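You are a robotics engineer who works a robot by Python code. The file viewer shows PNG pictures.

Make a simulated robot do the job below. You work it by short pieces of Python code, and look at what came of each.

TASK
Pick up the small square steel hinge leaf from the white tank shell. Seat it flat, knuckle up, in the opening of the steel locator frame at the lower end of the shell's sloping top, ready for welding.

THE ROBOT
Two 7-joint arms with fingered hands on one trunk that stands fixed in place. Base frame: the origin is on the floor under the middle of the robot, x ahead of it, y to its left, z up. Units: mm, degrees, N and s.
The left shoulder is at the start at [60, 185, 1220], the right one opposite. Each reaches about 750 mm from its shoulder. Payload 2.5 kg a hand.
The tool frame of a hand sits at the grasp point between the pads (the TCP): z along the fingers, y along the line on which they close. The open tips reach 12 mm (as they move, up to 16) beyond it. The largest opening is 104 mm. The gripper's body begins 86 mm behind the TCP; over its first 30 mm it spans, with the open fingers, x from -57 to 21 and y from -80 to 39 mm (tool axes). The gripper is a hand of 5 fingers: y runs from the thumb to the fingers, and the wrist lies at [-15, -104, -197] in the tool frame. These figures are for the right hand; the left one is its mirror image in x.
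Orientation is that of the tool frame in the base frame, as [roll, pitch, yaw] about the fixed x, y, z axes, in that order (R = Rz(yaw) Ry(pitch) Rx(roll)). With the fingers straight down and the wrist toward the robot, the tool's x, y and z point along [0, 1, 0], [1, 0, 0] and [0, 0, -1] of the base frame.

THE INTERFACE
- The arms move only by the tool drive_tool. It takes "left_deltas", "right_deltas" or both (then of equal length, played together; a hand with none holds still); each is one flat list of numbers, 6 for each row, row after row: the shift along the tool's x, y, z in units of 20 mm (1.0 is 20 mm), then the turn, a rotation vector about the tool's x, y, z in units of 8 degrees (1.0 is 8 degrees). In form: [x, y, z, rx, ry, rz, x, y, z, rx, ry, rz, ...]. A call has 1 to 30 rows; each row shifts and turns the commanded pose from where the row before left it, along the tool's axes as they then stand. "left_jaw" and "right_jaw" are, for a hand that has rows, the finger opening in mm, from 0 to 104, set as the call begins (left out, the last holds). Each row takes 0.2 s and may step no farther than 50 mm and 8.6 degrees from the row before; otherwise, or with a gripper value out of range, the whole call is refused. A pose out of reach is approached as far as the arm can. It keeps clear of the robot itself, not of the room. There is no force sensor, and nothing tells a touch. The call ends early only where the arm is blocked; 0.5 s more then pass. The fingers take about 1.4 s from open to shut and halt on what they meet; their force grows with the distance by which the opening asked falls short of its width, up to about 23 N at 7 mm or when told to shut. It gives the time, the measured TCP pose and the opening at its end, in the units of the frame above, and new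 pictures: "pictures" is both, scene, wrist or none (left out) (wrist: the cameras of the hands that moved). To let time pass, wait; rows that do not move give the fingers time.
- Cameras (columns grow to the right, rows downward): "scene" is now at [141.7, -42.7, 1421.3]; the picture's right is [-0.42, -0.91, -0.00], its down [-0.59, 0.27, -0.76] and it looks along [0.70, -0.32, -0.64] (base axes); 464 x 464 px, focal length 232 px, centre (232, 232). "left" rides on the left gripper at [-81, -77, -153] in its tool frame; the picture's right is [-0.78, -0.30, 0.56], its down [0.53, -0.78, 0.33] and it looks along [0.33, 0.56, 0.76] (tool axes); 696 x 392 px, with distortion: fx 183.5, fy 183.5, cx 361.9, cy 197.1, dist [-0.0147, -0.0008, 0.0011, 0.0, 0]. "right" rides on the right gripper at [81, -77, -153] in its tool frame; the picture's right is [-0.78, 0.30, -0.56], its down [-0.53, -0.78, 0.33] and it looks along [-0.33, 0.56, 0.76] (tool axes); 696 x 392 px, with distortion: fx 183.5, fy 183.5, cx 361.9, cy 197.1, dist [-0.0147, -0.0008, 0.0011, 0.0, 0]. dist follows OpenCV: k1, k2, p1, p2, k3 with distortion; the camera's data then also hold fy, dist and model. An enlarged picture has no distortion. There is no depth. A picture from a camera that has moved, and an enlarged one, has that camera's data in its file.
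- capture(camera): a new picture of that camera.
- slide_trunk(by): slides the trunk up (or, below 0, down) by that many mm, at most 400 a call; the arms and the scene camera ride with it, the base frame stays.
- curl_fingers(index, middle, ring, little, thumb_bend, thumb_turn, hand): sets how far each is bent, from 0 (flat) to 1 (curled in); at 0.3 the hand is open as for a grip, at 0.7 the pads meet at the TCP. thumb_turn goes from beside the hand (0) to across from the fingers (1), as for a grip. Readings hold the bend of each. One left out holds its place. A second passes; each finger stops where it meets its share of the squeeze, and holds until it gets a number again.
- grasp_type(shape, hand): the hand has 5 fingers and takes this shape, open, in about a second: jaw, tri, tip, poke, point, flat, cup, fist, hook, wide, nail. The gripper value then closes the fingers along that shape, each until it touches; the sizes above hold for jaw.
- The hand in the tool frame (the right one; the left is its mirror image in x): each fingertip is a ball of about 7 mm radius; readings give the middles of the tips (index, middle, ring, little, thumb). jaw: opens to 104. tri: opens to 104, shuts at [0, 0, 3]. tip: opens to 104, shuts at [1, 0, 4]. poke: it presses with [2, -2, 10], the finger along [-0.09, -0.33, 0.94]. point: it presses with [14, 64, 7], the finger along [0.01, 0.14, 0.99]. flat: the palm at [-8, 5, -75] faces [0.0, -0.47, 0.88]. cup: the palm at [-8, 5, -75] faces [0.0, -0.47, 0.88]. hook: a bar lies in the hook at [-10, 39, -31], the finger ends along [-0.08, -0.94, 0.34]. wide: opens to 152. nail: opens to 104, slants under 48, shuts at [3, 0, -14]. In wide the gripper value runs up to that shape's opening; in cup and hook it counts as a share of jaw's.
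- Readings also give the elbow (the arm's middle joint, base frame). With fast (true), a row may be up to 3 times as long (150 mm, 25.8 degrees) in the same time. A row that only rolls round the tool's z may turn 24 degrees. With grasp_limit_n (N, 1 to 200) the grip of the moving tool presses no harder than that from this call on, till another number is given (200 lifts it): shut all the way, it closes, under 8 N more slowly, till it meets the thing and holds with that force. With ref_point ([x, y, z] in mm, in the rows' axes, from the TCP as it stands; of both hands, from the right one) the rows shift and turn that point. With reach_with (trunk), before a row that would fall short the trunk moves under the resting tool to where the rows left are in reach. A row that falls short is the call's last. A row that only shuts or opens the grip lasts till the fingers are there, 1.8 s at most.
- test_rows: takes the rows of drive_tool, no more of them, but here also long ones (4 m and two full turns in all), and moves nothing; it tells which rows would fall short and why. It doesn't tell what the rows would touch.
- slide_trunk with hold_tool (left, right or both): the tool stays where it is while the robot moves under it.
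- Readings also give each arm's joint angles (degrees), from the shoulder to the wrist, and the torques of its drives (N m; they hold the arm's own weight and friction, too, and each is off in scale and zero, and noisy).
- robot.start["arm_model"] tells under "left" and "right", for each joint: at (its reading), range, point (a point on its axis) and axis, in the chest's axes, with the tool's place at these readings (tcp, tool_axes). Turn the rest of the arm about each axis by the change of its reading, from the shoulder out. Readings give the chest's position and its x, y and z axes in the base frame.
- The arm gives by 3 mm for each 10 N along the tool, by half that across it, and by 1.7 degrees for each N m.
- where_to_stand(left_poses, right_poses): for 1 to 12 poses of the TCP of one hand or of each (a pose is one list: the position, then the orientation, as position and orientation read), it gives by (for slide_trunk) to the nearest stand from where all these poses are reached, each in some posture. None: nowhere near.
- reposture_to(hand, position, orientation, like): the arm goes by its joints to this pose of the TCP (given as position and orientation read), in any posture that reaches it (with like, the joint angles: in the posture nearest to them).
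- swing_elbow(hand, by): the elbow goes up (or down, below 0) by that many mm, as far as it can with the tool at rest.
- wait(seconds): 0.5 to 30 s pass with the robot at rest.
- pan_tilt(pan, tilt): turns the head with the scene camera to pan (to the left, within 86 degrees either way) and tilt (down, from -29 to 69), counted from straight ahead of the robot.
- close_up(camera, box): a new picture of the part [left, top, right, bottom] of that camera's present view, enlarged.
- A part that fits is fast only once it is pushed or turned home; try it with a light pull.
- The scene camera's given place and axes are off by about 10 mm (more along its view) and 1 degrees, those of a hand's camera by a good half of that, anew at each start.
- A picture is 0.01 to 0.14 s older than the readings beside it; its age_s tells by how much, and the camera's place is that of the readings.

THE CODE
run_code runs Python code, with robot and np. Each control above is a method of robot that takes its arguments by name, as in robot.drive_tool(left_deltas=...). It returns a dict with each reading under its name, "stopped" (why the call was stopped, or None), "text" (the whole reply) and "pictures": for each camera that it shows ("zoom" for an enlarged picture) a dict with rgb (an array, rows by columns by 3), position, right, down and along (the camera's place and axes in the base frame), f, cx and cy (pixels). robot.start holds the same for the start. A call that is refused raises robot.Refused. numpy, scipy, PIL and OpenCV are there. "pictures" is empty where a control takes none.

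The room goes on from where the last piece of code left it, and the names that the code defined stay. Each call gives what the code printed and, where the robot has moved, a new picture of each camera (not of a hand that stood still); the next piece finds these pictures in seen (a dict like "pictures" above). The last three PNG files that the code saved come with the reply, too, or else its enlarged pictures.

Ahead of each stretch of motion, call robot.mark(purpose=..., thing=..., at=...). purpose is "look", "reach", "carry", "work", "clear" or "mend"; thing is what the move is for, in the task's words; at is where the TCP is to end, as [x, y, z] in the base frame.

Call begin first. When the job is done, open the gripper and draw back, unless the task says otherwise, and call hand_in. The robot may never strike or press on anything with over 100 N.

Request:
begin()

```text
The code runs in /workdir/runs/start0.
clock: 0.0
left_position: [415.3, -27.3, 1314.8]
left_orientation: [-179.9, -0.1, 90.0]
left_opening: 103.5
left_shape: jaw
left_bend: [0.3, 0.3, 0.3, 0.3, 0.3, 0.97]
left_fingertips: [[-5.5, 58.0, 2.9], [11.3, 58.6, 4.0], [28.2, 60.2, 0.3], [42.3, 57.0, -18.6], [0.3, -58.8, 1.8]]
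left_joint angles: [129.5, 10.0, -75.1, 79.4, 89.6, -105.5, 69.6]
left_joint torques: [9.34, 1.62, 3.44, -2.51, -0.66, 0.35, 0.02]
left_elbow: [263.8, 213.8, 1393.2]
right_position: [351.2, -307.8, 1277.1]
right_orientation: [-179.9, 0.0, 90.0]
right_opening: 103.5
right_shape: jaw
right_bend: [0.3, 0.3, 0.3, 0.3, 0.3, 0.97]
right_fingertips: [[6.8, 58.2, 2.9], [-11.1, 59.0, 4.3], [-28.2, 59.3, -0.4], [-42.5, 56.9, -19.1], [0.0, -59.3, 1.0]]
right_joint angles: [14.2, 117.0, 26.5, 107.2, 114.0, -83.9, 27.4]
right_joint torques: [3.88, 6.39, 3.7, -2.61, -0.49, 0.78, -0.01]
right_elbow: [44.4, -420.5, 1351.3]
trunk travel left (down, up): [-775.0, 75.0]
chest position: [2.8, -3.5, 1219.8]
chest axes: [[1.0, -0.0002, -0.0028], [0.0002, 1.0, 0.0018], [0.0028, -0.0018, 1.0]]
head pan, tilt: [-24.6, 40.0]
at 0 s; pictures: scene, right, left
```

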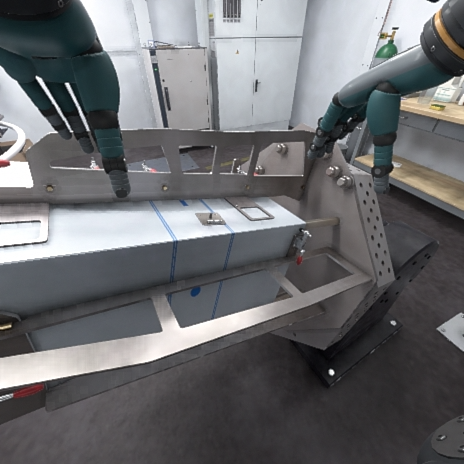

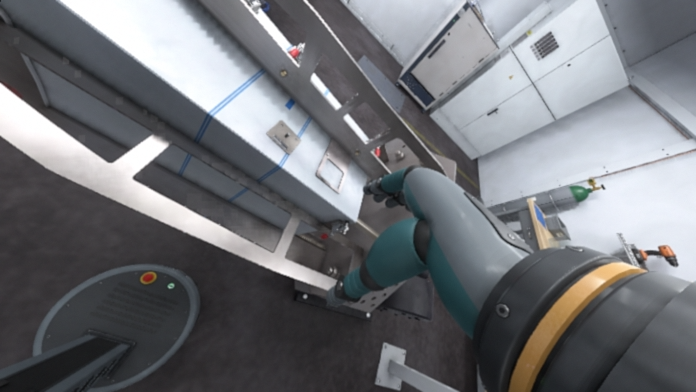

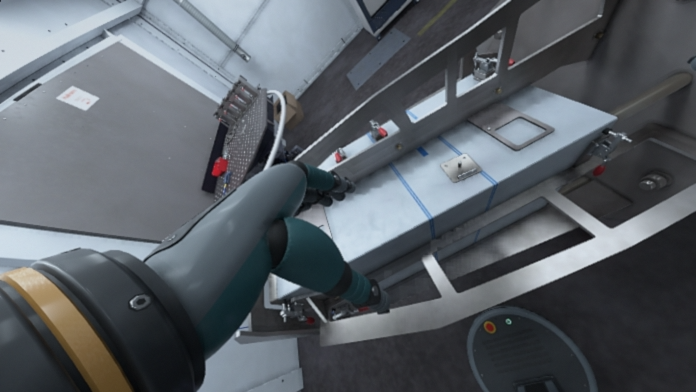

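```python
from PIL import Image
import pickle
print(robot.start.keys())
for k,v in robot.start['pictures'].items():
    print(k,{a:b for a,b in v.items() if a!='rgb'})
print(robot.start['arm_model'])
Z={}
def cu(cam,box,name):
    r=robot.close_up(camera=cam,box=box)
    p=r['pictures']['zoom']
    Image.fromarray(p['rgb']).save(name+'.png')
    Z[name]=p
    print(name,p['rgb'].shape,{a:b for a,b in p.items() if a!='rgb'})
    return p
cu('scene',[185,170,285,270],'s0')
cu('right',[255,105,365,215],'r0')
cu('left',[430,85,560,215],'l0')
```

```text
dict_keys(['stopped', 'text', 'clock', 'left_position', 'left_orientation', 'left_opening', 'left_shape', 'left_bend', 'left_fingertips', 'left_joint angles', 'left_joint torques', 'left_elbow', 'right_position', 'right_orientation', 'right_opening', 'right_shape', 'right_bend', 'right_fingertips', 'right_joint angles', 'right_joint torques', 'right_elbow', 'trunk travel left (down, up)', 'chest position', 'chest axes', 'head pan, tilt', 'pictures', 'arm_model'])
scene {'position': array([ 141.7,  -42.7, 1421.3]), 'right': array([-4.158e-01, -9.094e-01, -5.000e-04]), 'down': array([-0.5863,  0.2684, -0.7644]), 'along': array([ 0.6953, -0.3176, -0.6448]), 'f': 232.5, 'cx': 232.0, 'cy': 232.0, 'age_s': 0.027}
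right {'position': array([ 276. , -228.9, 1430.2]), 'right': array([ 0.2963, -0.7761,  0.5565]), 'down': array([-0.7769, -0.5348, -0.3322]), 'along': array([ 0.5555, -0.3339, -0.7615]), 'f': 183.5, 'cx': 361.9, 'cy': 197.1, 'fy': 183.5, 'dist': array([-0.0147, -0.0008,  0.0011,  0.    ,  0.    ]), 'model': 'radial', 'age_s': 0.051}
left {'position': array([ 337. , -110.1, 1466.6]), 'right': array([-0.296 , -0.7758, -0.5573]), 'down': array([-0.7774,  0.5346, -0.3312]), 'along': array([ 0.5549,  0.3353, -0.7613]), 'f': 183.5, 'cx': 361.9, 'cy': 197.1, 'fy': 183.5, 'dist': array([-0.0147, -0.0008,  0.0011,  0.    ,  0.    ]), 'model': 'radial', 'age_s': 0.036}
{'left': {'at': [129.53, 10.03, -75.07, 79.38, 89.56, -105.49, 69.62], 'range': [[-66.0, 170.0], [-23.0, 147.0], [-147.0, 147.0], [2.0, 144.0], [-164.0, 164.0], [-115.0, 115.0], [-172.0, 172.0]], 'point': [[56.6, 126.9, -0.1], [56.6, 187.1, -0.2], [118.0, 201.3, 50.7], [260.5, 215.5, 175.6], [284.2, 148.8, 221.0], [302.4, -7.7, 293.5], [335.7, -7.8, 249.7]], 'axis': [[0.0, -1.0, 0.0018], [-0.6386, 0.0014, 0.7695], [-0.7578, -0.1753, -0.6285], [0.6516, -0.2549, -0.7145], [-0.1053, 0.9023, -0.418], [-0.7462, -0.3496, -0.5666], [-0.6053, 0.0021, 0.796]], 'slides': [False, False, False, False, False, False, False], 'tcp': [407.7, -23.2, 96.7], 'tool_axes': [[0.0001, 1.0, -0.0025], [1.0, -0.0001, 0.0044], [0.0044, -0.0025, -1.0]]}, 'right': {'at': [14.2, 117.02, 26.52, 107.24, 114.0, -83.9, 27.42], 'range': [[-66.0, 170.0], [-23.0, 147.0], [-147.0, 147.0], [2.0, 144.0], [-164.0, 164.0], [-115.0, 115.0], [-172.0, 172.0]], 'point': [[56.6, -122.7, 0.3], [56.6, -182.9, 0.4], [47.5, -255.0, 36.2], [41.6, -419.1, 131.8], [106.6, -397.5, 180.5], [239.6, -318.0, 258.3], [272.9, -318.1, 214.5]], 'axis': [[0.0, -1.0, 0.0018], [-0.9688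, -0.0004, -0.248], [-0.1127, -0.8901, 0.4417], [-0.6302, 0.4077, 0.6608], [0.7671, 0.4586, 0.4487], [0.366, -0.8872, 0.2809], [0.6055, -0.0022, -0.7959]], 'slides': [False, False, False, False, False, False, False], 'tcp': [344.9, -303.5, 61.5], 'tool_axes': [[0.0005, 1.0, -0.0024], [1.0, -0.0005, 0.0046], [0.0046, -0.0024, -1.0]]}}
s0 (464, 464, 3) {'position': array([ 141.7,  -42.7, 1421.3]), 'right': array([-4.158e-01, -9.094e-01, -5.000e-04]), 'down': array([-0.5863,  0.2684, -0.7644]), 'along': array([ 0.6953, -0.3176, -0.6448]), 'f': 1078.9, 'cx': 218.1, 'cy': 287.7, 'age_s': 0.027}
r0 (390, 696, 3) {'position': array([ 276. , -228.9, 1430.2]), 'right': array([ 0.2963, -0.7761,  0.5565]), 'down': array([-0.7769, -0.5348, -0.3322]), 'along': array([ 0.5555, -0.3339, -0.7615]), 'f': 643.0, 'cx': 531.6, 'cy': 326.4, 'age_s': 0.051}
l0 (390, 696, 3) {'position': array([ 337. , -110.1, 1466.6]), 'right': array([-0.296 , -0.7758, -0.5573]), 'down': array([-0.7774,  0.5346, -0.3312]), 'along': array([ 0.5549,  0.3353, -0.7613]), 'f': 535.2, 'cx': -48.6, 'cy': 337.0, 'age_s': 0.036}
at 0 s; pictures: s0.png, r0.png, l0.png
```

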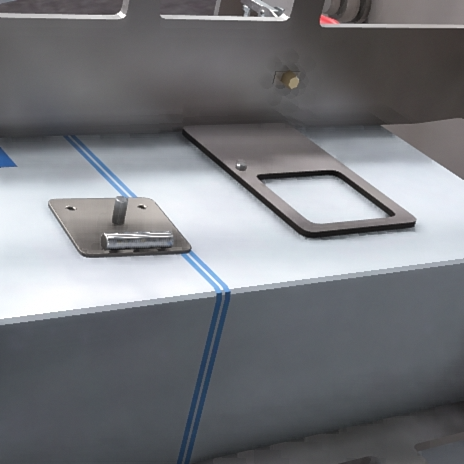

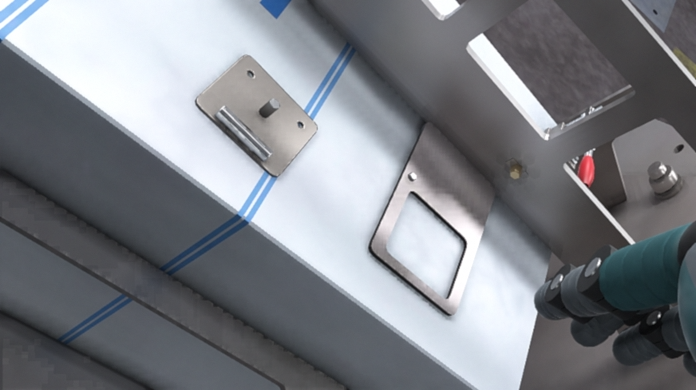

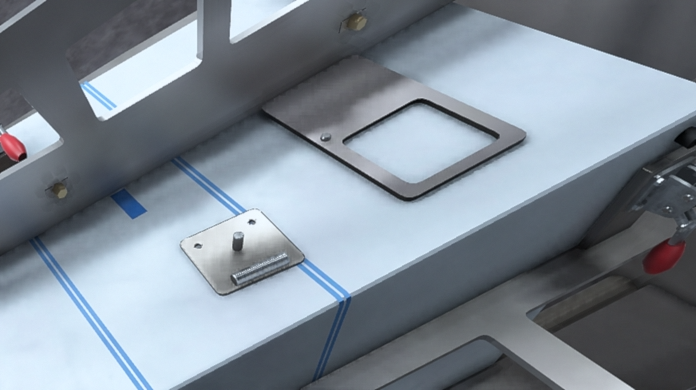

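```python
cu('scene',[188,195,238,245],'s1')
cu('right',[255,117,313,157],'r1')
cu('left',[430,148,492,188],'l1')
```

```text
s1 (464, 464, 3) {'position': array([ 141.7,  -42.7, 1421.3]), 'right': array([-4.158e-01, -9.094e-01, -5.000e-04]), 'down': array([-0.5863,  0.2684, -0.7644]), 'along': array([ 0.6953, -0.3176, -0.6448]), 'f': 2157.8, 'cx': 408.3, 'cy': 343.4, 'age_s': 0.027}
r1 (390, 696, 3) {'position': array([ 276. , -228.9, 1430.2]), 'right': array([ 0.2963, -0.7761,  0.5565]), 'down': array([-0.7769, -0.5348, -0.3322]), 'along': array([ 0.5555, -0.3339, -0.7615]), 'f': 1753.9, 'cx': 1097.4, 'cy': 773.4, 'age_s': 0.051}
l1 (390, 696, 3) {'position': array([ 337. , -110.1, 1466.6]), 'right': array([-0.296 , -0.7758, -0.5573]), 'down': array([-0.7774,  0.5346, -0.3312]), 'along': array([ 0.5549,  0.3353, -0.7613]), 'f': 1766.4, 'cx': -612.9, 'cy': 477.7, 'age_s': 0.036}
at 0 s; pictures: s1.png, r1.png, l1.png
```

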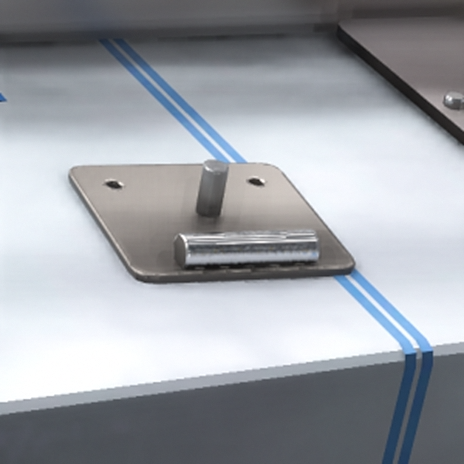

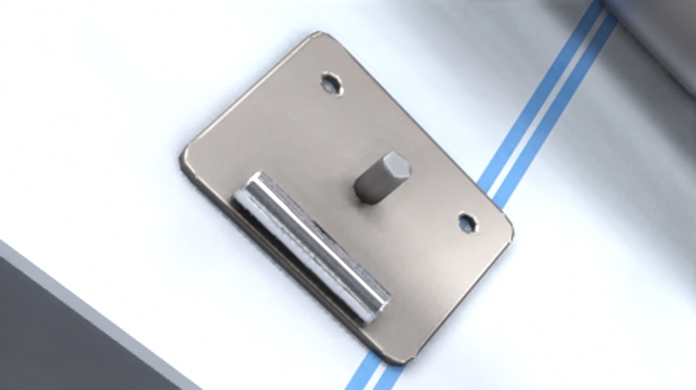

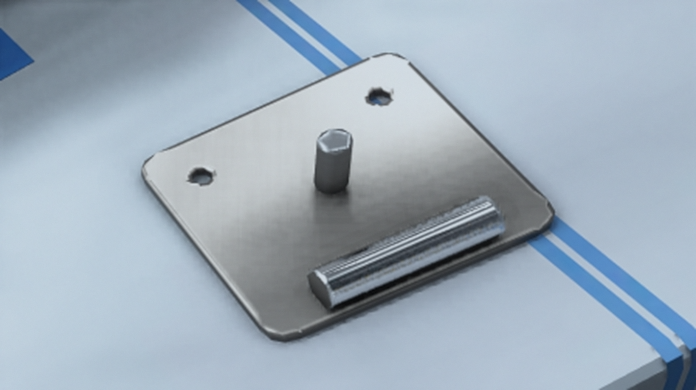

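```python
cu('scene',[220,185,280,245],'s2')
cu('right',[300,137,365,198],'r2')
cu('left',[465,97,560,157],'l2')
```

```text
s2 (464, 464, 3) {'position': array([ 141.7,  -42.7, 1421.3]), 'right': array([-4.158e-01, -9.094e-01, -5.000e-04]), 'down': array([-0.5863,  0.2684, -0.7644]), 'along': array([ 0.6953, -0.3176, -0.6448]), 'f': 1798.2, 'cx': 92.8, 'cy': 363.5, 'age_s': 0.027}
r2 (390, 696, 3) {'position': array([ 276. , -228.9, 1430.2]), 'right': array([ 0.2963, -0.7761,  0.5565]), 'down': array([-0.7769, -0.5348, -0.3322]), 'along': array([ 0.5555, -0.3339, -0.7615]), 'f': 1167.4, 'cx': 535.9, 'cy': 383.9, 'age_s': 0.051}
l2 (390, 696, 3) {'position': array([ 337. , -110.1, 1466.6]), 'right': array([-0.296 , -0.7758, -0.5573]), 'down': array([-0.7774,  0.5346, -0.3312]), 'along': array([ 0.5549,  0.3353, -0.7613]), 'f': 1140.4, 'cx': -606.4, 'cy': 640.3, 'age_s': 0.036}
at 0 s; pictures: s2.png, r2.png, l2.png
```

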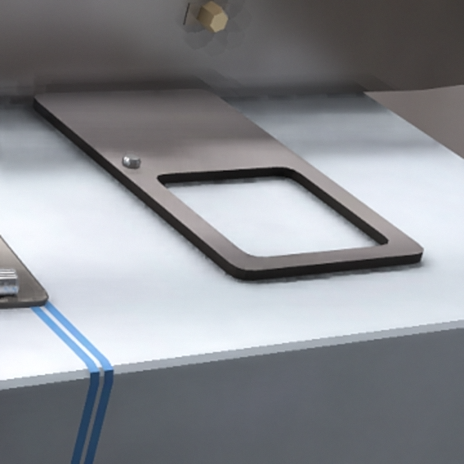

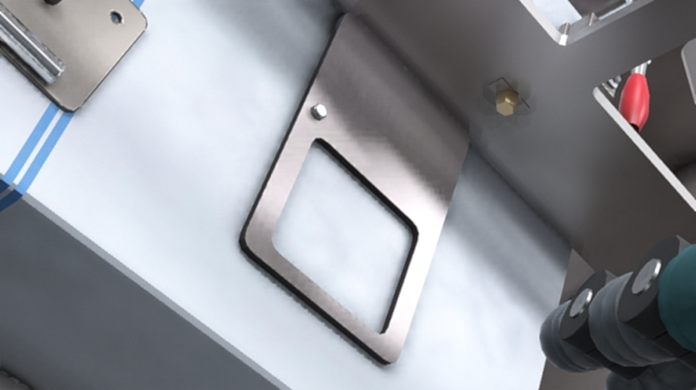

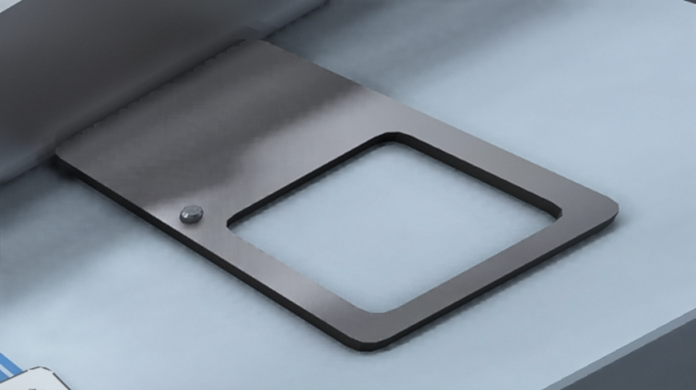

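```python
from scipy.spatial.transform import Rotation as Rot
from scipy.optimize import least_squares
np.set_printoptions(precision=2,suppress=True,linewidth=150)
def ray(p,uv):
    d=p['right']*(uv[0]-p['cx'])/p['f']+p['down']*(uv[1]-p['cy'])/p['f']+p['along']
    return np.array(p['position'],float),d/np.linalg.norm(d)
def proj(p,X):
    d=np.asarray(X,float)-p['position']
    z=d@p['along']
    return np.stack([p['cx']+p['f']*(d@p['right'])/z,p['cy']+p['f']*(d@p['down'])/z],-1)
def tri(obs):
    A=np.zeros((3,3));b=np.zeros(3)
    rs=[ray(Z[n],uv) for n,uv in obs]
    for o,d in rs:
        M=np.eye(3)-np.outer(d,d);A+=M;b+=M@o
    X=np.linalg.solve(A,b)
    return X,[np.linalg.norm(np.cross(X-o,d)) for o,d in rs]
F={'h1':[('s1',(114,185)),('r1',(331,84)),('l1',(202,176))],
'h2':[('s1',(256,182)),('r1',(468,223)),('l1',(378,97))],
'stud':[('s1',(216,165)),('r1',(397,165)),('l1',(335,139))],
'screw':[('s2',(131,159)),('r2',(319,110)),('l2',(191,212))],
'bolt':[('s2',(213,18)),('r2',(506,103)),('l0',(358,22))],
'tape':[('s1',(419,352)),('r0',(246,218)),('l0',(345,299))],
}
for k,o in F.items():
    X,e=tri(o);print(k,X,np.array(e), tri(o[1:])[0],tri(o[:2])[0],tri([o[0],o[2]])[0])
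```

```text
h1 [ 533.04 -150.81 1126.94] [4.47 3.84 1.3 ] [ 537.46 -151.65 1117.31] [ 535.67 -151.08 1125.3 ] [ 527.35 -147.81 1135.33]
h2 [ 531.2  -184.98 1118.88] [4.59 3.9  1.08] [ 535.29 -186.78 1109.45] [ 533.69 -185.32 1117.18] [ 525.9  -181.27 1127.17]
stud [ 518.95 -171.15 1135.87] [4.44 3.78 0.96] [ 522.55 -172.56 1127.23] [ 521.12 -171.35 1134.44] [ 514.25 -167.96 1143.44]
screw [ 563.04 -253.13 1104.68] [5.08 4.31 0.91] [ 567.08 -256.69 1095.95] [ 564.97 -253.25 1103.07] [ 558.22 -248.46 1112.56]
bolt [ 618.85 -311.9  1111.98] [6.08 5.35 1.74] [ 624.2  -317.36 1102.91] [ 620.77 -311.83 1110.19] [ 612.53 -305.54 1120.88]
tape [ 457.07 -193.   1121.54] [3.98 3.31 2.05] [ 458.62 -194.77 1114.4 ] [ 460.74 -193.85 1118.46] [ 452.79 -188.93 1129.28]
at 0 s; pictures: none, as the robot has not moved
```

```python
cu('scene',[20,110,200,290],'s3')
cu('scene',[200,120,380,300],'s4')
cu('right',[150,20,400,200],'r3')
```

```text
s3 (464, 464, 3) {'position': array([ 141.7,  -42.7, 1421.3]), 'right': array([-0.42, -0.91, -0.  ]), 'down': array([-0.59,  0.27, -0.76]), 'along': array([ 0.7 , -0.32, -0.64]), 'f': 599.4, 'cx': 546.5, 'cy': 314.5, 'age_s': 0.027}
s4 (464, 464, 3) {'position': array([ 141.7,  -42.7, 1421.3]), 'right': array([-0.42, -0.91, -0.  ]), 'down': array([-0.59,  0.27, -0.76]), 'along': array([ 0.7 , -0.32, -0.64]), 'f': 599.4, 'cx': 82.5, 'cy': 288.7, 'age_s': 0.027}
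r3 (390, 696, 3) {'position': array([ 276. , -228.9, 1430.2]), 'right': array([ 0.3 , -0.78,  0.56]), 'down': array([-0.78, -0.53, -0.33]), 'along': array([ 0.56, -0.33, -0.76]), 'f': 379.0, 'cx': 536.6, 'cy': 383.4, 'age_s': 0.051}
at 0 s; pictures: s3.png, s4.png, r3.png
```

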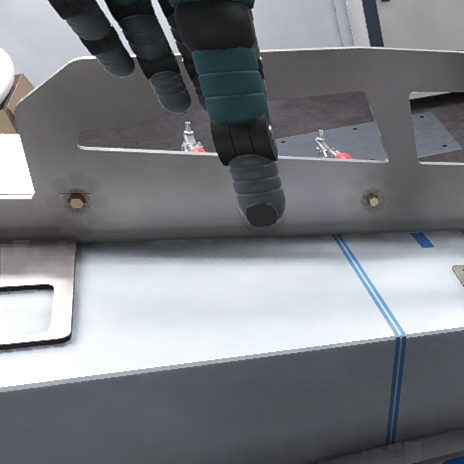

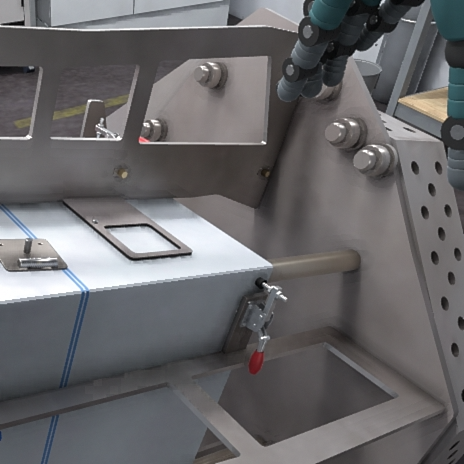

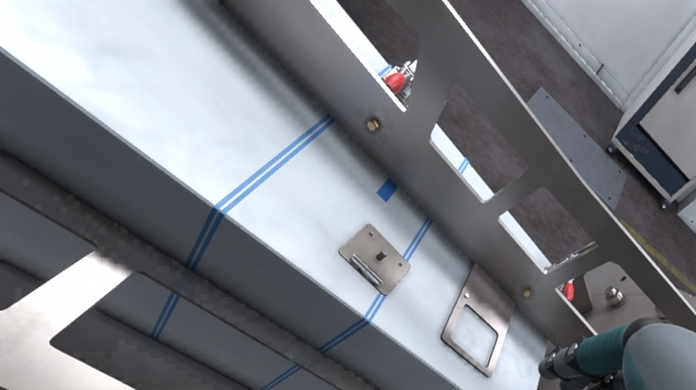

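```python
cu('right',[240,130,440,320],'r4')
cu('left',[310,100,520,300],'l3')
cu('left',[440,30,660,220],'l4')
```

```text
r4 (390, 696, 3) {'position': array([ 276. , -228.9, 1430.2]), 'right': array([ 0.3 , -0.78,  0.56]), 'down': array([-0.78, -0.53, -0.33]), 'along': array([ 0.56, -0.33, -0.76]), 'f': 371.9, 'cx': 393.2, 'cy': 137.5, 'age_s': 0.051}
l3 (390, 696, 3) {'position': array([ 337. , -110.1, 1466.6]), 'right': array([-0.3 , -0.78, -0.56]), 'down': array([-0.78,  0.53, -0.33]), 'along': array([ 0.55,  0.34, -0.76]), 'f': 351.4, 'cx': 243.9, 'cy': 189.6, 'age_s': 0.036}
l4 (390, 696, 3) {'position': array([ 337. , -110.1, 1466.6]), 'right': array([-0.3 , -0.78, -0.56]), 'down': array([-0.78,  0.53, -0.33]), 'along': array([ 0.55,  0.34, -0.76]), 'f': 348.6, 'cx': -32.6, 'cy': 344.8, 'age_s': 0.036}
at 0 s; pictures: r4.png, l3.png, l4.png
```

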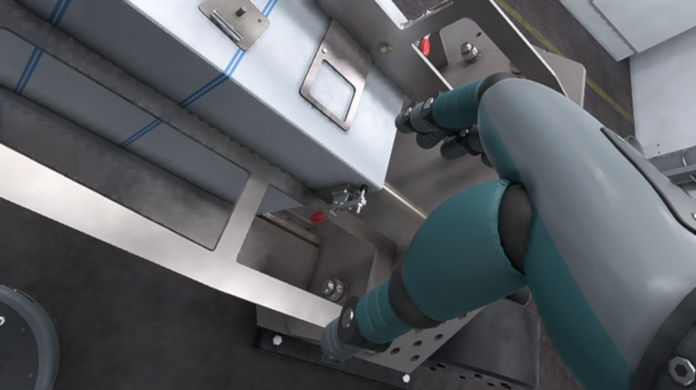

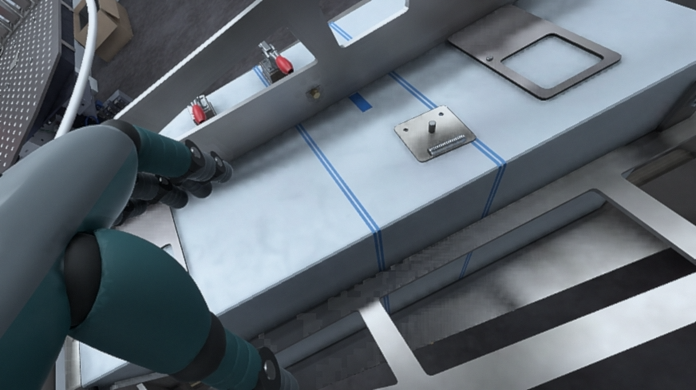

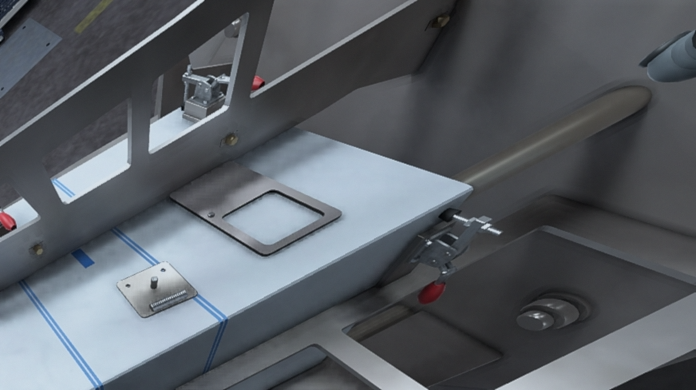

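```python
import cv2
from PIL import ImageDraw
F.update({'boltA':[('s3',(374,200)),('r3',(373,124)),('l4',(39,250))],
'tape1':[('s3',(400,337)),('r3',(219,210)),('l3',(379,230))],
'corner':[('s4',(272,265)),('r4',(384,188)),('l4',(473,187))],
'pa':[('s3',(422,248)),('r3',(376,192)),('l3',(362,112))],
})
P0=robot.start['pictures']
def distort(p,X):
    d=np.asarray(X,float)-p['position']; z=d@p['along']; x=d@p['right']/z; y=d@p['down']/z
    if 'dist' in p:
        k1,k2,p1,p2,k3=p['dist']; r2=x*x+y*y; s=1+k1*r2+k2*r2*r2
        x,y=x*s+2*p1*x*y+p2*(r2+2*x*x), y*s+p1*(r2+2*y*y)+2*p2*x*y
    return np.array([p['cx']+p['f']*x,p['cy']+p['f']*y])
def zoom_at(cam,p,X,h=20,name=None):
    c=distort(p,X); H,W=p['rgb'].shape[:2]
    box=[int(max(0,c[0]-h)),int(max(0,c[1]-h)),int(min(W,c[0]+h)),int(min(H,c[1]+h))]
    z=robot.close_up(camera=cam,box=box)['pictures']['zoom']
    if name: Z[name]=z
    return z
def tile(z,uv,h=50,s=3,label=''):
    u0,v0=int(round(uv[0]))-h,int(round(uv[1]))-h
    im=Image.fromarray(z['rgb']).crop((u0,v0,u0+2*h,v0+2*h)).resize((2*h*s,2*h*s),Image.BICUBIC)
    d=ImageDraw.Draw(im)
    cx,cy=(uv[0]-u0)*s,(uv[1]-v0)*s
    for a in [(-12,0,-4,0),(4,0,12,0),(0,-12,0,-4),(0,4,0,12)]:
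        d.line([cx+a[0],cy+a[1],cx+a[2],cy+a[3]],fill=(255,0,0))
    d.text((2,2),label,fill=(255,255,0))
    return im
def montage(rows,fn):
    w,h=rows[0][0].size
    M=Image.new('RGB',(w*max(len(r) for r in rows),h*len(rows)))
    for i,r in enumerate(rows):
        for j,t in enumerate(r): M.paste(t,(j*w,i*h))
    M.save(fn)
CAM={'s':'scene','r':'right','l':'left'}
G={}
rows=[]
for k in ['boltA','bolt','tape1','tape','corner','pa']:
    row=[];G[k]=[]
    for n,uv in F[k]:
        o,d=ray(Z[n],uv); X=o+400*d
        nm=n[0]+'_'+k
        z=zoom_at(CAM[n[0]],P0[CAM[n[0]]],X,h=20,name=nm)
        q=proj(z,X); G[k].append((nm,q))
        row.append(tile(z,q,label=nm))
    rows.append(row)
montage(rows[:3],'m1.png');montage(rows[3:],'m2.png')
```

```text
at 0 s; pictures: m1.png, m2.png
```

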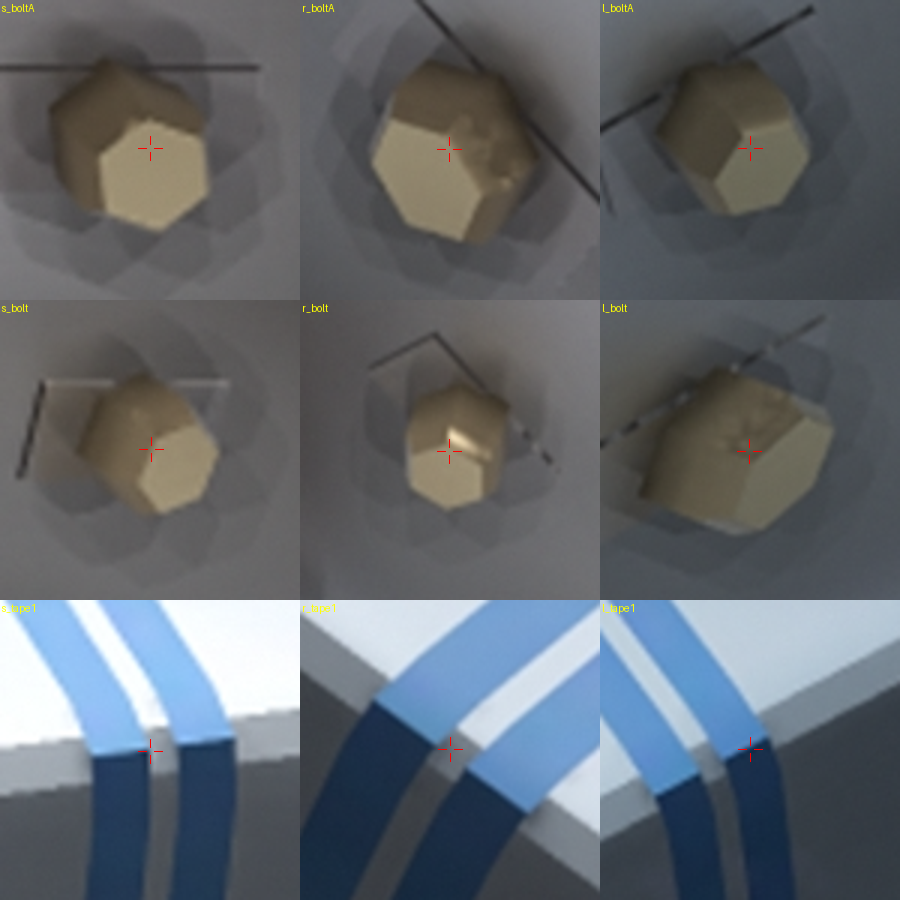

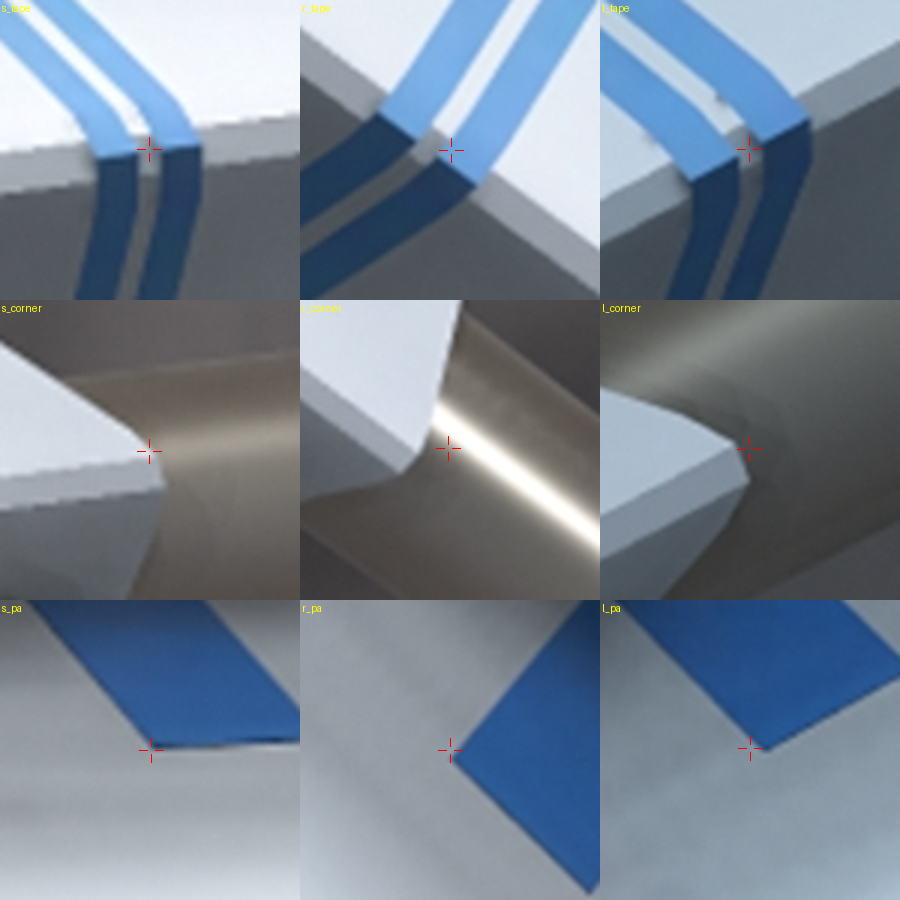

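```python
def untile(uv,m,h=50,s=3):
    u0,v0=int(round(uv[0]))-h,int(round(uv[1]))-h
    return (u0+(m[0]%(2*h*s))/s, v0+(m[1]%(2*h*s))/s)
picks={'boltA':('boltA',[(155,175),(427,179),(762,167)]),'bolt':('bolt',[(179,469),(446,476),(782,475)]),
't1a':('tape1',[(92,757),(376,699),(656,796)]),'t1b':('tape1',[(236,737),(528,813),(769,738)]),
't2a':('tape',[(97,158),(380,113),(692,182)]),'t2b':('tape',[(202,145),(478,187),(810,119)]),
'cu':('corner',[(153,454),(421,453),(737,445)]),'cl':('corner',[(166,485),(404,474),(750,481)]),
'pa':('pa',[(153,745),(454,760),(765,750)])}
OBS={k:F[k] for k in ['h1','h2','stud','screw']}
for k,(g,ms) in picks.items():
    OBS[k]=[(nm,untile(q,m)) for (nm,q),m in zip(G[g],ms)]
def corr(p,c):
    # c: shift (3, camera axes) and rotation (3, deg, camera axes)
    R=np.stack([p['right'],p['down'],p['along']],1)
    U,_,Vt=np.linalg.svd(R);R=U@Vt
    R2=R@Rot.from_rotvec(np.radians(c[3:])).as_matrix()
    q=dict(p);q['position']=p['position']+R@c[:3];q['right'],q['down'],q['along']=R2.T
    return q
SIG={'s':np.array([6,6,10,.6,.6,.6]),'r':np.array([3.5,3.5,5,.35,.35,.35]),'l':np.array([3.5,3.5,5,.35,.35,.35])}
def ba(OBS):
    keys=list(OBS)
    x0=np.concatenate([np.zeros(18)]+[tri(OBS[k])[0] for k in keys])
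    def res(x):
        C=dict(zip('srl',x[:18].reshape(3,6)));r=[C[c]/SIG[c] for c in 'srl']
        for i,k in enumerate(keys):
            X=x[18+3*i:21+3*i]
            for n,uv in OBS[k]:
                p=corr(Z[n],C[n[0]]); r.append((proj(p,X)-uv)/p['f']*1800/1.5)
        return np.concatenate(r)
    s=least_squares(res,x0)
    C=dict(zip('srl',s.x[:18].reshape(3,6)));PT={k:s.x[18+3*i:21+3*i] for i,k in enumerate(keys)}
    cov=np.linalg.inv(s.jac.T@s.jac)
    return C,PT,s,cov
C,PT,s,cov=ba(OBS)
print(C);print(s.cost, np.abs(s.fun[18:]).max())
for i,(k,v) in enumerate(PT.items()): print(k,v,np.sqrt(np.diag(cov))[18+3*i:21+3*i])
```

```text
{'s': array([-1.87,  1.08, -1.04, -0.35,  0.52,  0.52]), 'r': array([ 1.24, -0.54, -6.9 ,  0.22, -0.06, -0.22]), 'l': array([ 2.38, -0.43,  5.53,  0.06, -0.04, -0.01])}
4.938437459671315 0.7145829552612781
h1 [ 531.26 -149.81 1127.82] [7.49 2.85 9.44]
h2 [ 530.68 -184.07 1118.11] [7.51 2.97 9.74]
stud [ 517.92 -170.13 1135.86] [7.13 2.84 9.2 ]
screw [ 564.24 -253.2  1101.71] [ 8.53  4.04 10.37]
boltA [ 601.42  -98.83 1168.18] [9.35 3.28 8.5 ]
bolt [ 618.45 -313.67 1107.55] [10.17  5.48 10.46]
t1a [ 447.63  -74.45 1152.28] [5.35 3.48 8.62]
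t1b [ 448.07  -81.42 1150.44] [5.36 3.36 8.66]
t2a [ 456.68 -188.3  1120.43] [5.63 2.92 9.53]
t2b [ 457.2  -195.16 1118.5 ] [5.65 2.98 9.59]
cu [ 475.32 -401.24 1061.03] [ 6.49  7.69 11.79]
cl [ 473.76 -401.3  1059.16] [ 6.45  7.7  11.84]
pa [ 578.19 -127.61 1128.09] [8.78 3.01 9.55]
at 0 s; pictures: none, as the robot has not moved
```

```python
def planeframe(PT):
    e1=PT['t1a']-PT['cu']  # along slope (up), approx
    e1=(PT['t1a']-PT['t2b']); e1/=np.linalg.norm(e1)
    v=PT['pa']-PT['cu']; e1b=PT['t1a']-PT['cu']
    n=np.cross(v,e1); n/=np.linalg.norm(n); n*=np.sign(n[2])
    return e1,n
e1,n=planeframe(PT);print(e1,n,np.degrees(np.arccos(n[2])))
e0=np.cross(e1,n)
O=PT['pa']
B=np.stack([e0,e1,n],1)
for k,v in PT.items(): print(k,(v-O)@B)
def rect(p,O,B,h,xr,yr,s=5):
    xs=np.arange(xr[1],xr[0],-1/s); ys=np.arange(yr[1],yr[0],-1/s)
    X=O+xs[:,None,None]*B[:,0]+ys[None,:,None]*B[:,1]+h*B[:,2]
    uv=proj(p,X).astype(np.float32)-0.5
    return cv2.remap(p['rgb'],uv[...,0],uv[...,1],cv2.INTER_CUBIC)
ims=[rect(corr(Z[c+'1'],C[c]),O,B,2.5,(-100,-20),(-85,-5)) for c in 'srl']
ims2=[rect(corr(Z[c+'2'],C[c]),O,B,4,(-110,-10),(-210,-110),s=4) for c in 'srl']
Image.fromarray(np.vstack([np.hstack(ims),np.hstack(ims2)])).save('m1.png')
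```

```text
[-0.08  0.96  0.27] [ 0.07 -0.26  0.96] 15.868299312575916
h1 [-48.72 -17.82   2.14]
h2 [-51.99 -53.28   1.78]
stud [-64.28 -34.16  14.24]
screw [ -24.22 -126.62    6.67]
boltA [23.75 36.63 32.69]
bolt [  23.77 -187.25   32.2 ]
t1a [-126.11   67.48   -0.32]
t1b [-126.22   60.26   -0.24]
t2a [-126.09  -51.09   -0.32]
t2b [-126.11  -58.23   -0.32]
cu [-124.35 -272.93    0.  ]
cl [-125.81 -273.37   -1.9 ]
pa [0. 0. 0.]
at 0 s; pictures: m1.png
```

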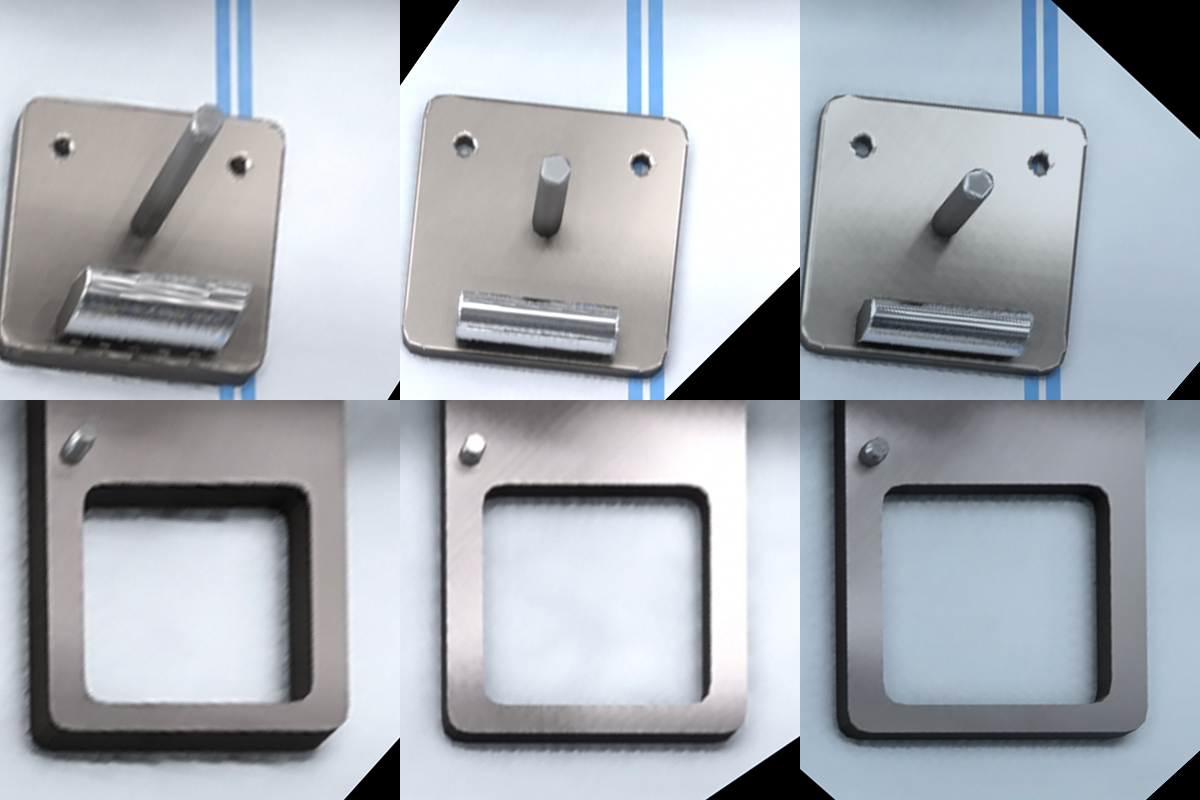

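```python
def Rof(o): return Rot.from_euler('xyz',o,degrees=True).as_matrix()
def Eof(R): return Rot.from_matrix(R).as_euler('xyz',degrees=True)
def toolR(B,phi):
    a=np.radians(phi); y=B[:,0]*np.cos(a)+B[:,1]*np.sin(a); z=-B[:,2]
    return np.stack([np.cross(y,z),y,z],1)
def rows_from(p0,R0,poses):
    out=[];p,R=np.array(p0,float),R0
    for q,S in poses:
        out+=list(R.T@(q-p)/20)+list(Rot.from_matrix(R.T@S).as_rotvec(degrees=True)/8)
        p,R=np.array(q,float),S
    return [float(v) for v in out]
p0=np.array(robot.start['right_position']);R0=Rof(robot.start['right_orientation'])
stud=O+B@np.array([-64.3,-34.2,8]); opn=O+B@np.array([-58.6,-159,8])
print(stud,opn)
for phi in (50,60,70,80):
    Ra,Rb=toolR(B,phi-5.3),toolR(B,phi)
    poses=[(stud+60*B[:,2],Ra),(stud,Ra),(stud+30*B[:,2],Ra),(opn+30*B[:,2],Rb),(opn,Rb),(opn+80*B[:,2],Rb)]
    r=robot.test_rows(right_deltas=rows_from(p0,R0,poses))
    print(phi,Eof(Ra),r['text'])
    print('wrist',opn+Rb@np.array([-15,-104,-197]))
# obstacles
def tric(obs):
    A=np.zeros((3,3));b=np.zeros(3)
    for n_,uv in obs:
        o,d=ray(corr(Z[n_],C[n_[0]]),uv);M=np.eye(3)-np.outer(d,d);A+=M;b+=M@o
    return np.linalg.solve(A,b)
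for nm,o in {'rod end':[('s4',(356,261)),('l4',(645,98))],'wall bolt':[('s4',(264,173)),('l4',(441,21))],'wall top corner':[('s4',(297,31)),('r4',(584,68))]}.items():
    X=tric(o);print(nm,X,(X-O)@B)
```

```text
[ 517.44 -168.53 1129.85] [ 532.61 -287.84 1096.02]
50 [170.96 -13.09 140.69] right hand would fall short: row 4, 5, 6 (row 4: joint 1, 5 at its end (1 is at the shoulder); short by 6.0 mm and 0.0 degrees; the last pose is in reach with the trunk moved by 50.0 mm; with reach_with the robot looks for a place from which the rows are in reach)
right fingertips at the last pose, as now bent (base frame): [[567.0, -258.0, 1184.0], [581.0, -266.0, 1180.0], [595.0, -276.0, 1180.0], [607.0, -291.0, 1195.0], [504.0, -354.0, 1163.0]]
wrist [ 498.84 -430.62 1264.31]
60 [168.82 -11.33 150.76] right hand would fall short: row 4, 5, 6 (row 4: joint 1, 5 at its end (1 is at the shoulder); short by 42.0 mm and 2.0 degrees; no clear posture reaches the last pose from here; it does with the tool turned by [10.0, -27.0, -8.0] degrees about the base axes; with reach_with the robot looks for a place from which the rows are in reach)
right fingertips at the last pose, as now bent (base frame): [[557.0, -254.0, 1186.0], [573.0, -259.0, 1182.0], [589.0, -267.0, 1183.0], [603.0, -280.0, 1198.0], [512.0, -359.0, 1161.0]]
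wrist [ 515.73 -437.03 1261.27]
70 [167.04  -9.24 160.7 ] right hand would fall short: row 4, 5, 6 (row 4: joint 1, 5 at its end (1 is at the shoulder); short by 80.0 mm and 4.0 degrees; no clear posture reaches the last pose from here; it does with the tool turned by [-8.0, -28.0, -7.0] degrees about the base axes; with reach_with the robot looks for a place from which the rows are in reach)
right fingertips at the last pose, as now bent (base frame): [[548.0, -251.0, 1187.0], [564.0, -254.0, 1184.0], [581.0, -260.0, 1185.0], [596.0, -270.0, 1201.0], [522.0, -362.0, 1160.0]]
wrist [ 533.57 -440.48 1258.96]
80 [165.66  -6.87 170.51] right hand would fall short: row 2, 4, 5, 6 (row 2: joint 1, 5 at its end (1 is at the shoulder); short by 20.0 mm and 0.0 degrees; no clear posture reaches the last pose from here; it does with the tool turned by [-3.0, -29.0, -8.0] degrees about the base axes; with reach_with the robot looks for a place from which the rows are in reach)
right fingertips at the last pose, as now bent (base frame): [[537.0, -251.0, 1188.0], [554.0, -251.0, 1186.0], [572.0, -253.0, 1188.0], [588.0, -261.0, 1204.0], [532.0, -364.0, 1158.0]]
wrist [ 551.82 -440.87 1257.46]
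rod end [ 489.01 -543.51 1009.86] [-121.38 -424.34  -10.75]
wall bolt [ 638.29 -523.53 1048.89] [  26.95 -406.03   32.51]
wall top corner [ 635.47 -506.21 1239.53] [  16.12 -337.96  211.11]
at 0 s; pictures: scene
```

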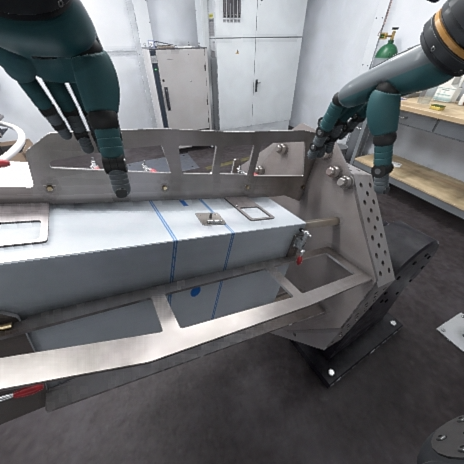

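```python
AM=robot.start['arm_model']['right']
at=np.array(AM['at']);rng=np.array(AM['range']);pts=np.array(AM['point']);axs=np.array(AM['axis']);axs/=np.linalg.norm(axs,axis=1)[:,None]
chest=np.array(robot.start['chest position']);CA=np.array(robot.start['chest axes']).T
def fk(q,dz=0):
    R=np.eye(3);t=np.zeros(3);J=[]
    for i in range(7):
        J.append(CA@(R@pts[i]+t)+chest+[0,0,dz])
        Ri=Rot.from_rotvec(axs[i]*np.radians(q[i]-at[i])).as_matrix()
        t=R@(pts[i]-Ri@pts[i])+t;R=R@Ri
    return CA@(R@np.array(AM['tcp'])+t)+chest+[0,0,dz],CA@R@np.array(AM['tool_axes']).T,J
print(fk(at)[:2])
def ik(p,R,q0,dz=0):
    mid=rng.mean(1);half=(rng[:,1]-rng[:,0])/2
    def res(q):
        a,S,_=fk(q,dz)
        return np.concatenate([a-p,3*Rot.from_matrix(S.T@R).as_rotvec(degrees=True),0.5*((q-mid)/half)**5])
    s=least_squares(res,np.clip(q0,rng[:,0]+1e-3,rng[:,1]-1e-3),bounds=(rng[:,0],rng[:,1]))
    return s.x,np.linalg.norm(s.fun[:6])
def toolR2(B,phi,lean):
    # lean>0: wrist goes toward tool +x
    return toolR(B,phi)@Rot.from_rotvec([0,-lean,0],degrees=True).as_matrix()
for phi,lean in [(40,0),(45,0),(50,10),(50,20),(60,15),(60,25),(70,25),(70,35)]:
    Ra,Rb=toolR2(B,phi-5.3,lean),toolR2(B,phi,lean)
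    qa,ea=ik(stud,Ra,at);qb,eb=ik(opn,Rb,qa)
    poses=[(stud+60*B[:,2],Ra),(stud,Ra),(stud+30*B[:,2],Ra),(opn+30*B[:,2],Rb),(opn,Rb),(opn+80*B[:,2],Rb)]
    r=robot.test_rows(right_deltas=rows_from(p0,R0,poses))
    print(phi,lean,qa.round(),round(ea,1),qb.round(),round(eb,1),'elbow',fk(qb)[2][3].round(),'wrist',fk(qb)[2][5].round());print('   ',r['text'].split('\n')[0])
```

```text
(array([ 347.81, -307.18, 1279.79]), array([[ 0.,  1.,  0.],
       [ 1., -0., -0.],
       [-0.,  0., -1.]]))
40 0 [-55. 130.  53.  81. 143. -49. -24.] 0.0 [-66. 129.  53.  53. 157. -67. -55.] 0.0 elbow [ 230. -387. 1283.] wrist [ 483. -422. 1268.]
    every row is in reach
45 0 [-57. 131.  55.  78. 146. -51. -31.] 0.0 [-66. 132.  48.  49. 164. -71. -63.] 1.0 elbow [ 239. -378. 1285.] wrist [ 489. -426. 1267.]
    every row is in reach
50 10 [-53. 130.  52.  86. 139. -45. -33.] 0.0 [-62. 126.  52.  61. 155. -62. -66.] 0.0 elbow [ 216. -396. 1288.] wrist [ 471. -412. 1271.]
    every row is in reach
50 20 [-46. 129.  47.  96. 125. -37. -23.] 0.0 [-54. 120.  46.  76. 146. -48. -63.] 0.0 elbow [ 189. -412. 1296.] wrist [ 443. -392. 1272.]
    every row is in reach
60 15 [-53. 128.  53.  87. 142. -45. -46.] 0.0 [-63. 125.  53.  61. 157. -63. -78.] 0.0 elbow [ 214. -399. 1285.] wrist [ 469. -416. 1268.]
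    every row is in reach
60 25 [-47. 127.  47.  97. 130. -34. -38.] 0.0 [-56. 118.  48.  76. 150. -49. -78.] 0.0 elbow [ 184. -417. 1288.] wrist [ 438. -400. 1265.]
    every row is in reach
70 25 [-51. 125.  52.  93. 141. -39. -58.] 0.0 [-61. 120.  52.  69. 158. -58. -92.] 0.0 elbow [ 196. -412. 1281.] wrist [ 451. -417. 1259.]
    every row is in reach
70 35 [-45. 123.  44. 103. 128. -26. -51.] 0.0 [-56. 113.  48.  82. 153. -44. -95.] 0.0 elbow [ 167. -428. 1277.] wrist [ 420. -406. 1249.]
    every row is in reach
at 0 s; pictures: scene
```

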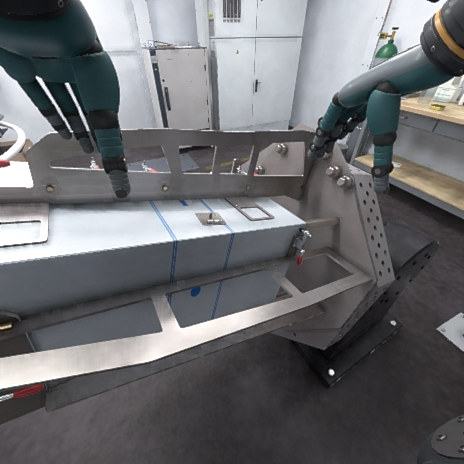

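```python
robot.mark(purpose="reach",thing="steel hinge leaf",at=[float(v) for v in stud])
r=robot.grasp_type(shape="tip",hand="right")
print(r['text'])
```

```text
clock: 0.9
left_position: [415.3, -26.9, 1314.5]
left_orientation: [-179.9, -0.1, 90.0]
left_opening: 103.5
left_shape: jaw
left_bend: [0.3, 0.3, 0.3, 0.3, 0.3, 0.97]
left_fingertips: [[-5.5, 58.0, 2.9], [11.3, 58.6, 4.0], [28.2, 60.2, 0.3], [42.3, 57.0, -18.6], [0.3, -58.8, 1.8]]
left_joint angles: [129.5, 10.1, -75.1, 79.4, 89.6, -105.5, 69.6]
left_joint torques: [9.45, 1.76, 3.41, -2.5, -0.65, 0.31, 0.04]
left_elbow: [264.0, 211.4, 1393.8]
right_position: [350.8, -307.7, 1277.1]
right_orientation: [-179.9, 0.0, 89.9]
right_opening: 103.2
right_shape: tip
right_bend: [0.31, 0.9, 0.92, 0.92, 0.3, 0.97]
right_fingertips: [[0.9, 58.4, 2.6], [-9.1, -3.4, -42.7], [-25.3, -8.8, -49.8], [-35.7, -9.3, -54.7], [0.0, -59.3, 1.0]]
right_joint angles: [14.3, 117.0, 26.5, 107.3, 114.0, -84.0, 27.5]
right_joint torques: [3.53, 6.64, 3.73, -2.71, -0.43, 0.77, -0.04]
right_elbow: [40.4, -421.8, 1352.4]
trunk travel left (down, up): [-775.0, 75.0]
chest position: [2.7, -3.6, 1219.8]
chest axes: [[1.0, 0.0001, -0.0027], [0.0, 1.0, 0.0018], [0.0027, -0.0018, 1.0]]
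head pan, tilt: [-24.6, 40.0]
at 1 s; pictures: scene
```

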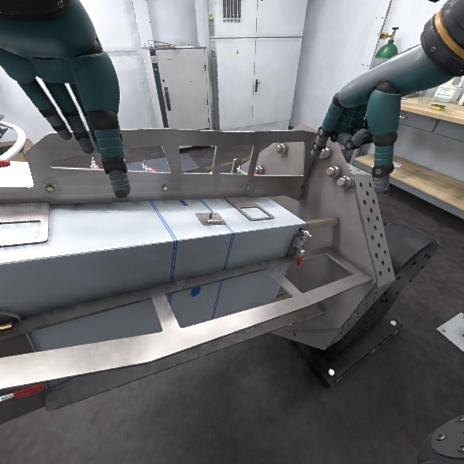

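```python
state={'r':r}
def cur():
    r=state['r'];return np.array(r['right_position']),Rof(r['right_orientation'])
def slerp(Ra,Rb,t): return Ra@Rot.from_rotvec(t*Rot.from_matrix(Ra.T@Rb).as_rotvec()).as_matrix()
def bez(P,t):
    P=[np.array(p,float) for p in P]
    while len(P)>1: P=[(1-t)*a+t*b for a,b in zip(P[:-1],P[1:])]
    return P[0]
def ease(t,k=0.7): return (1-k)*t+k*(3*t*t-2*t**3)
PHI,LEAN=60,18
Ra=toolR2(B,PHI-5.3,LEAN)
p0,R0=cur()
hov=O+B@np.array([-64.3,-34.2,58])
N=14
poses=[(bez([p0,hov+55*B[:,2],hov],ease(i/N)),slerp(R0,Ra,ease(i/N))) for i in range(1,N+1)]
rows=rows_from(p0,R0,poses)
a=np.array(rows).reshape(-1,6);print(np.linalg.norm(a[:,:3],axis=1).max()*20,np.linalg.norm(a[:,3:],axis=1).max()*8)
t=robot.test_rows(right_deltas=rows);print(t['text'])
if 'every row is in reach' in t['text']:
    r=robot.drive_tool(right_deltas=rows,right_jaw=22,pictures='both');state['r']=r;cmd=poses[-1]
    print(r['text']);print(hov,Eof(Ra))
```

```text
27.778396900728723 5.687150470850402
every row is in reach
right fingertips at the last pose, as now bent (base frame): [[550.0, -131.0, 1188.0], [518.0, -192.0, 1223.0], [528.0, -206.0, 1230.0], [536.0, -213.0, 1236.0], [491.0, -230.0, 1167.0]]
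clock: 5.0
left_position: [415.4, -26.9, 1314.6]
left_orientation: [-179.9, -0.1, 90.0]
left_opening: 103.5
left_shape: jaw
left_bend: [0.3, 0.3, 0.3, 0.3, 0.3, 0.97]
left_fingertips: [[-5.5, 58.0, 2.9], [11.3, 58.6, 4.0], [28.2, 60.2, 0.3], [42.3, 57.0, -18.6], [0.3, -58.8, 1.8]]
left_joint angles: [129.6, 10.0, -75.0, 79.5, 89.7, -105.6, 69.8]
left_joint torques: [9.49, 1.17, 3.28, -2.51, -0.6, 0.36, -0.02]
left_elbow: [262.1, 213.1, 1392.3]
right_position: [521.1, -181.6, 1180.6]
right_orientation: [168.9, 6.2, 147.3]
right_opening: 21.5
right_shape: tip
right_bend: [0.61, 0.93, 0.95, 0.96, 0.62, 1.0]
right_fingertips: [[-0.6, 17.8, 4.0], [-8.9, -3.5, -47.3], [-25.4, -6.7, -55.1], [-36.0, -7.7, -62.1], [-0.5, -19.2, 2.5]]
right_joint angles: [-48.5, 127.5, 57.3, 84.4, 138.2, -51.7, -42.5]
right_joint torques: [9.5, 3.26, 4.66, -1.7, 0.21, 0.89, 0.04]
right_elbow: [200.4, -390.5, 1331.0]
right joints allow a turn about the tool's z of: [120.0, -50.0]
trunk travel left (down, up): [-775.0, 75.0]
chest position: [5.0, -1.9, 1220.8]
chest axes: [[1.0, 0.0, -0.0038], [0.0, 1.0, 0.0014], [0.0038, -0.0014, 1.0]]
head pan, tilt: [-24.6, 40.0]
[ 521.12 -181.7  1177.94] [168.97   6.34 147.3 ]
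at 5 s; pictures: scene, right
```

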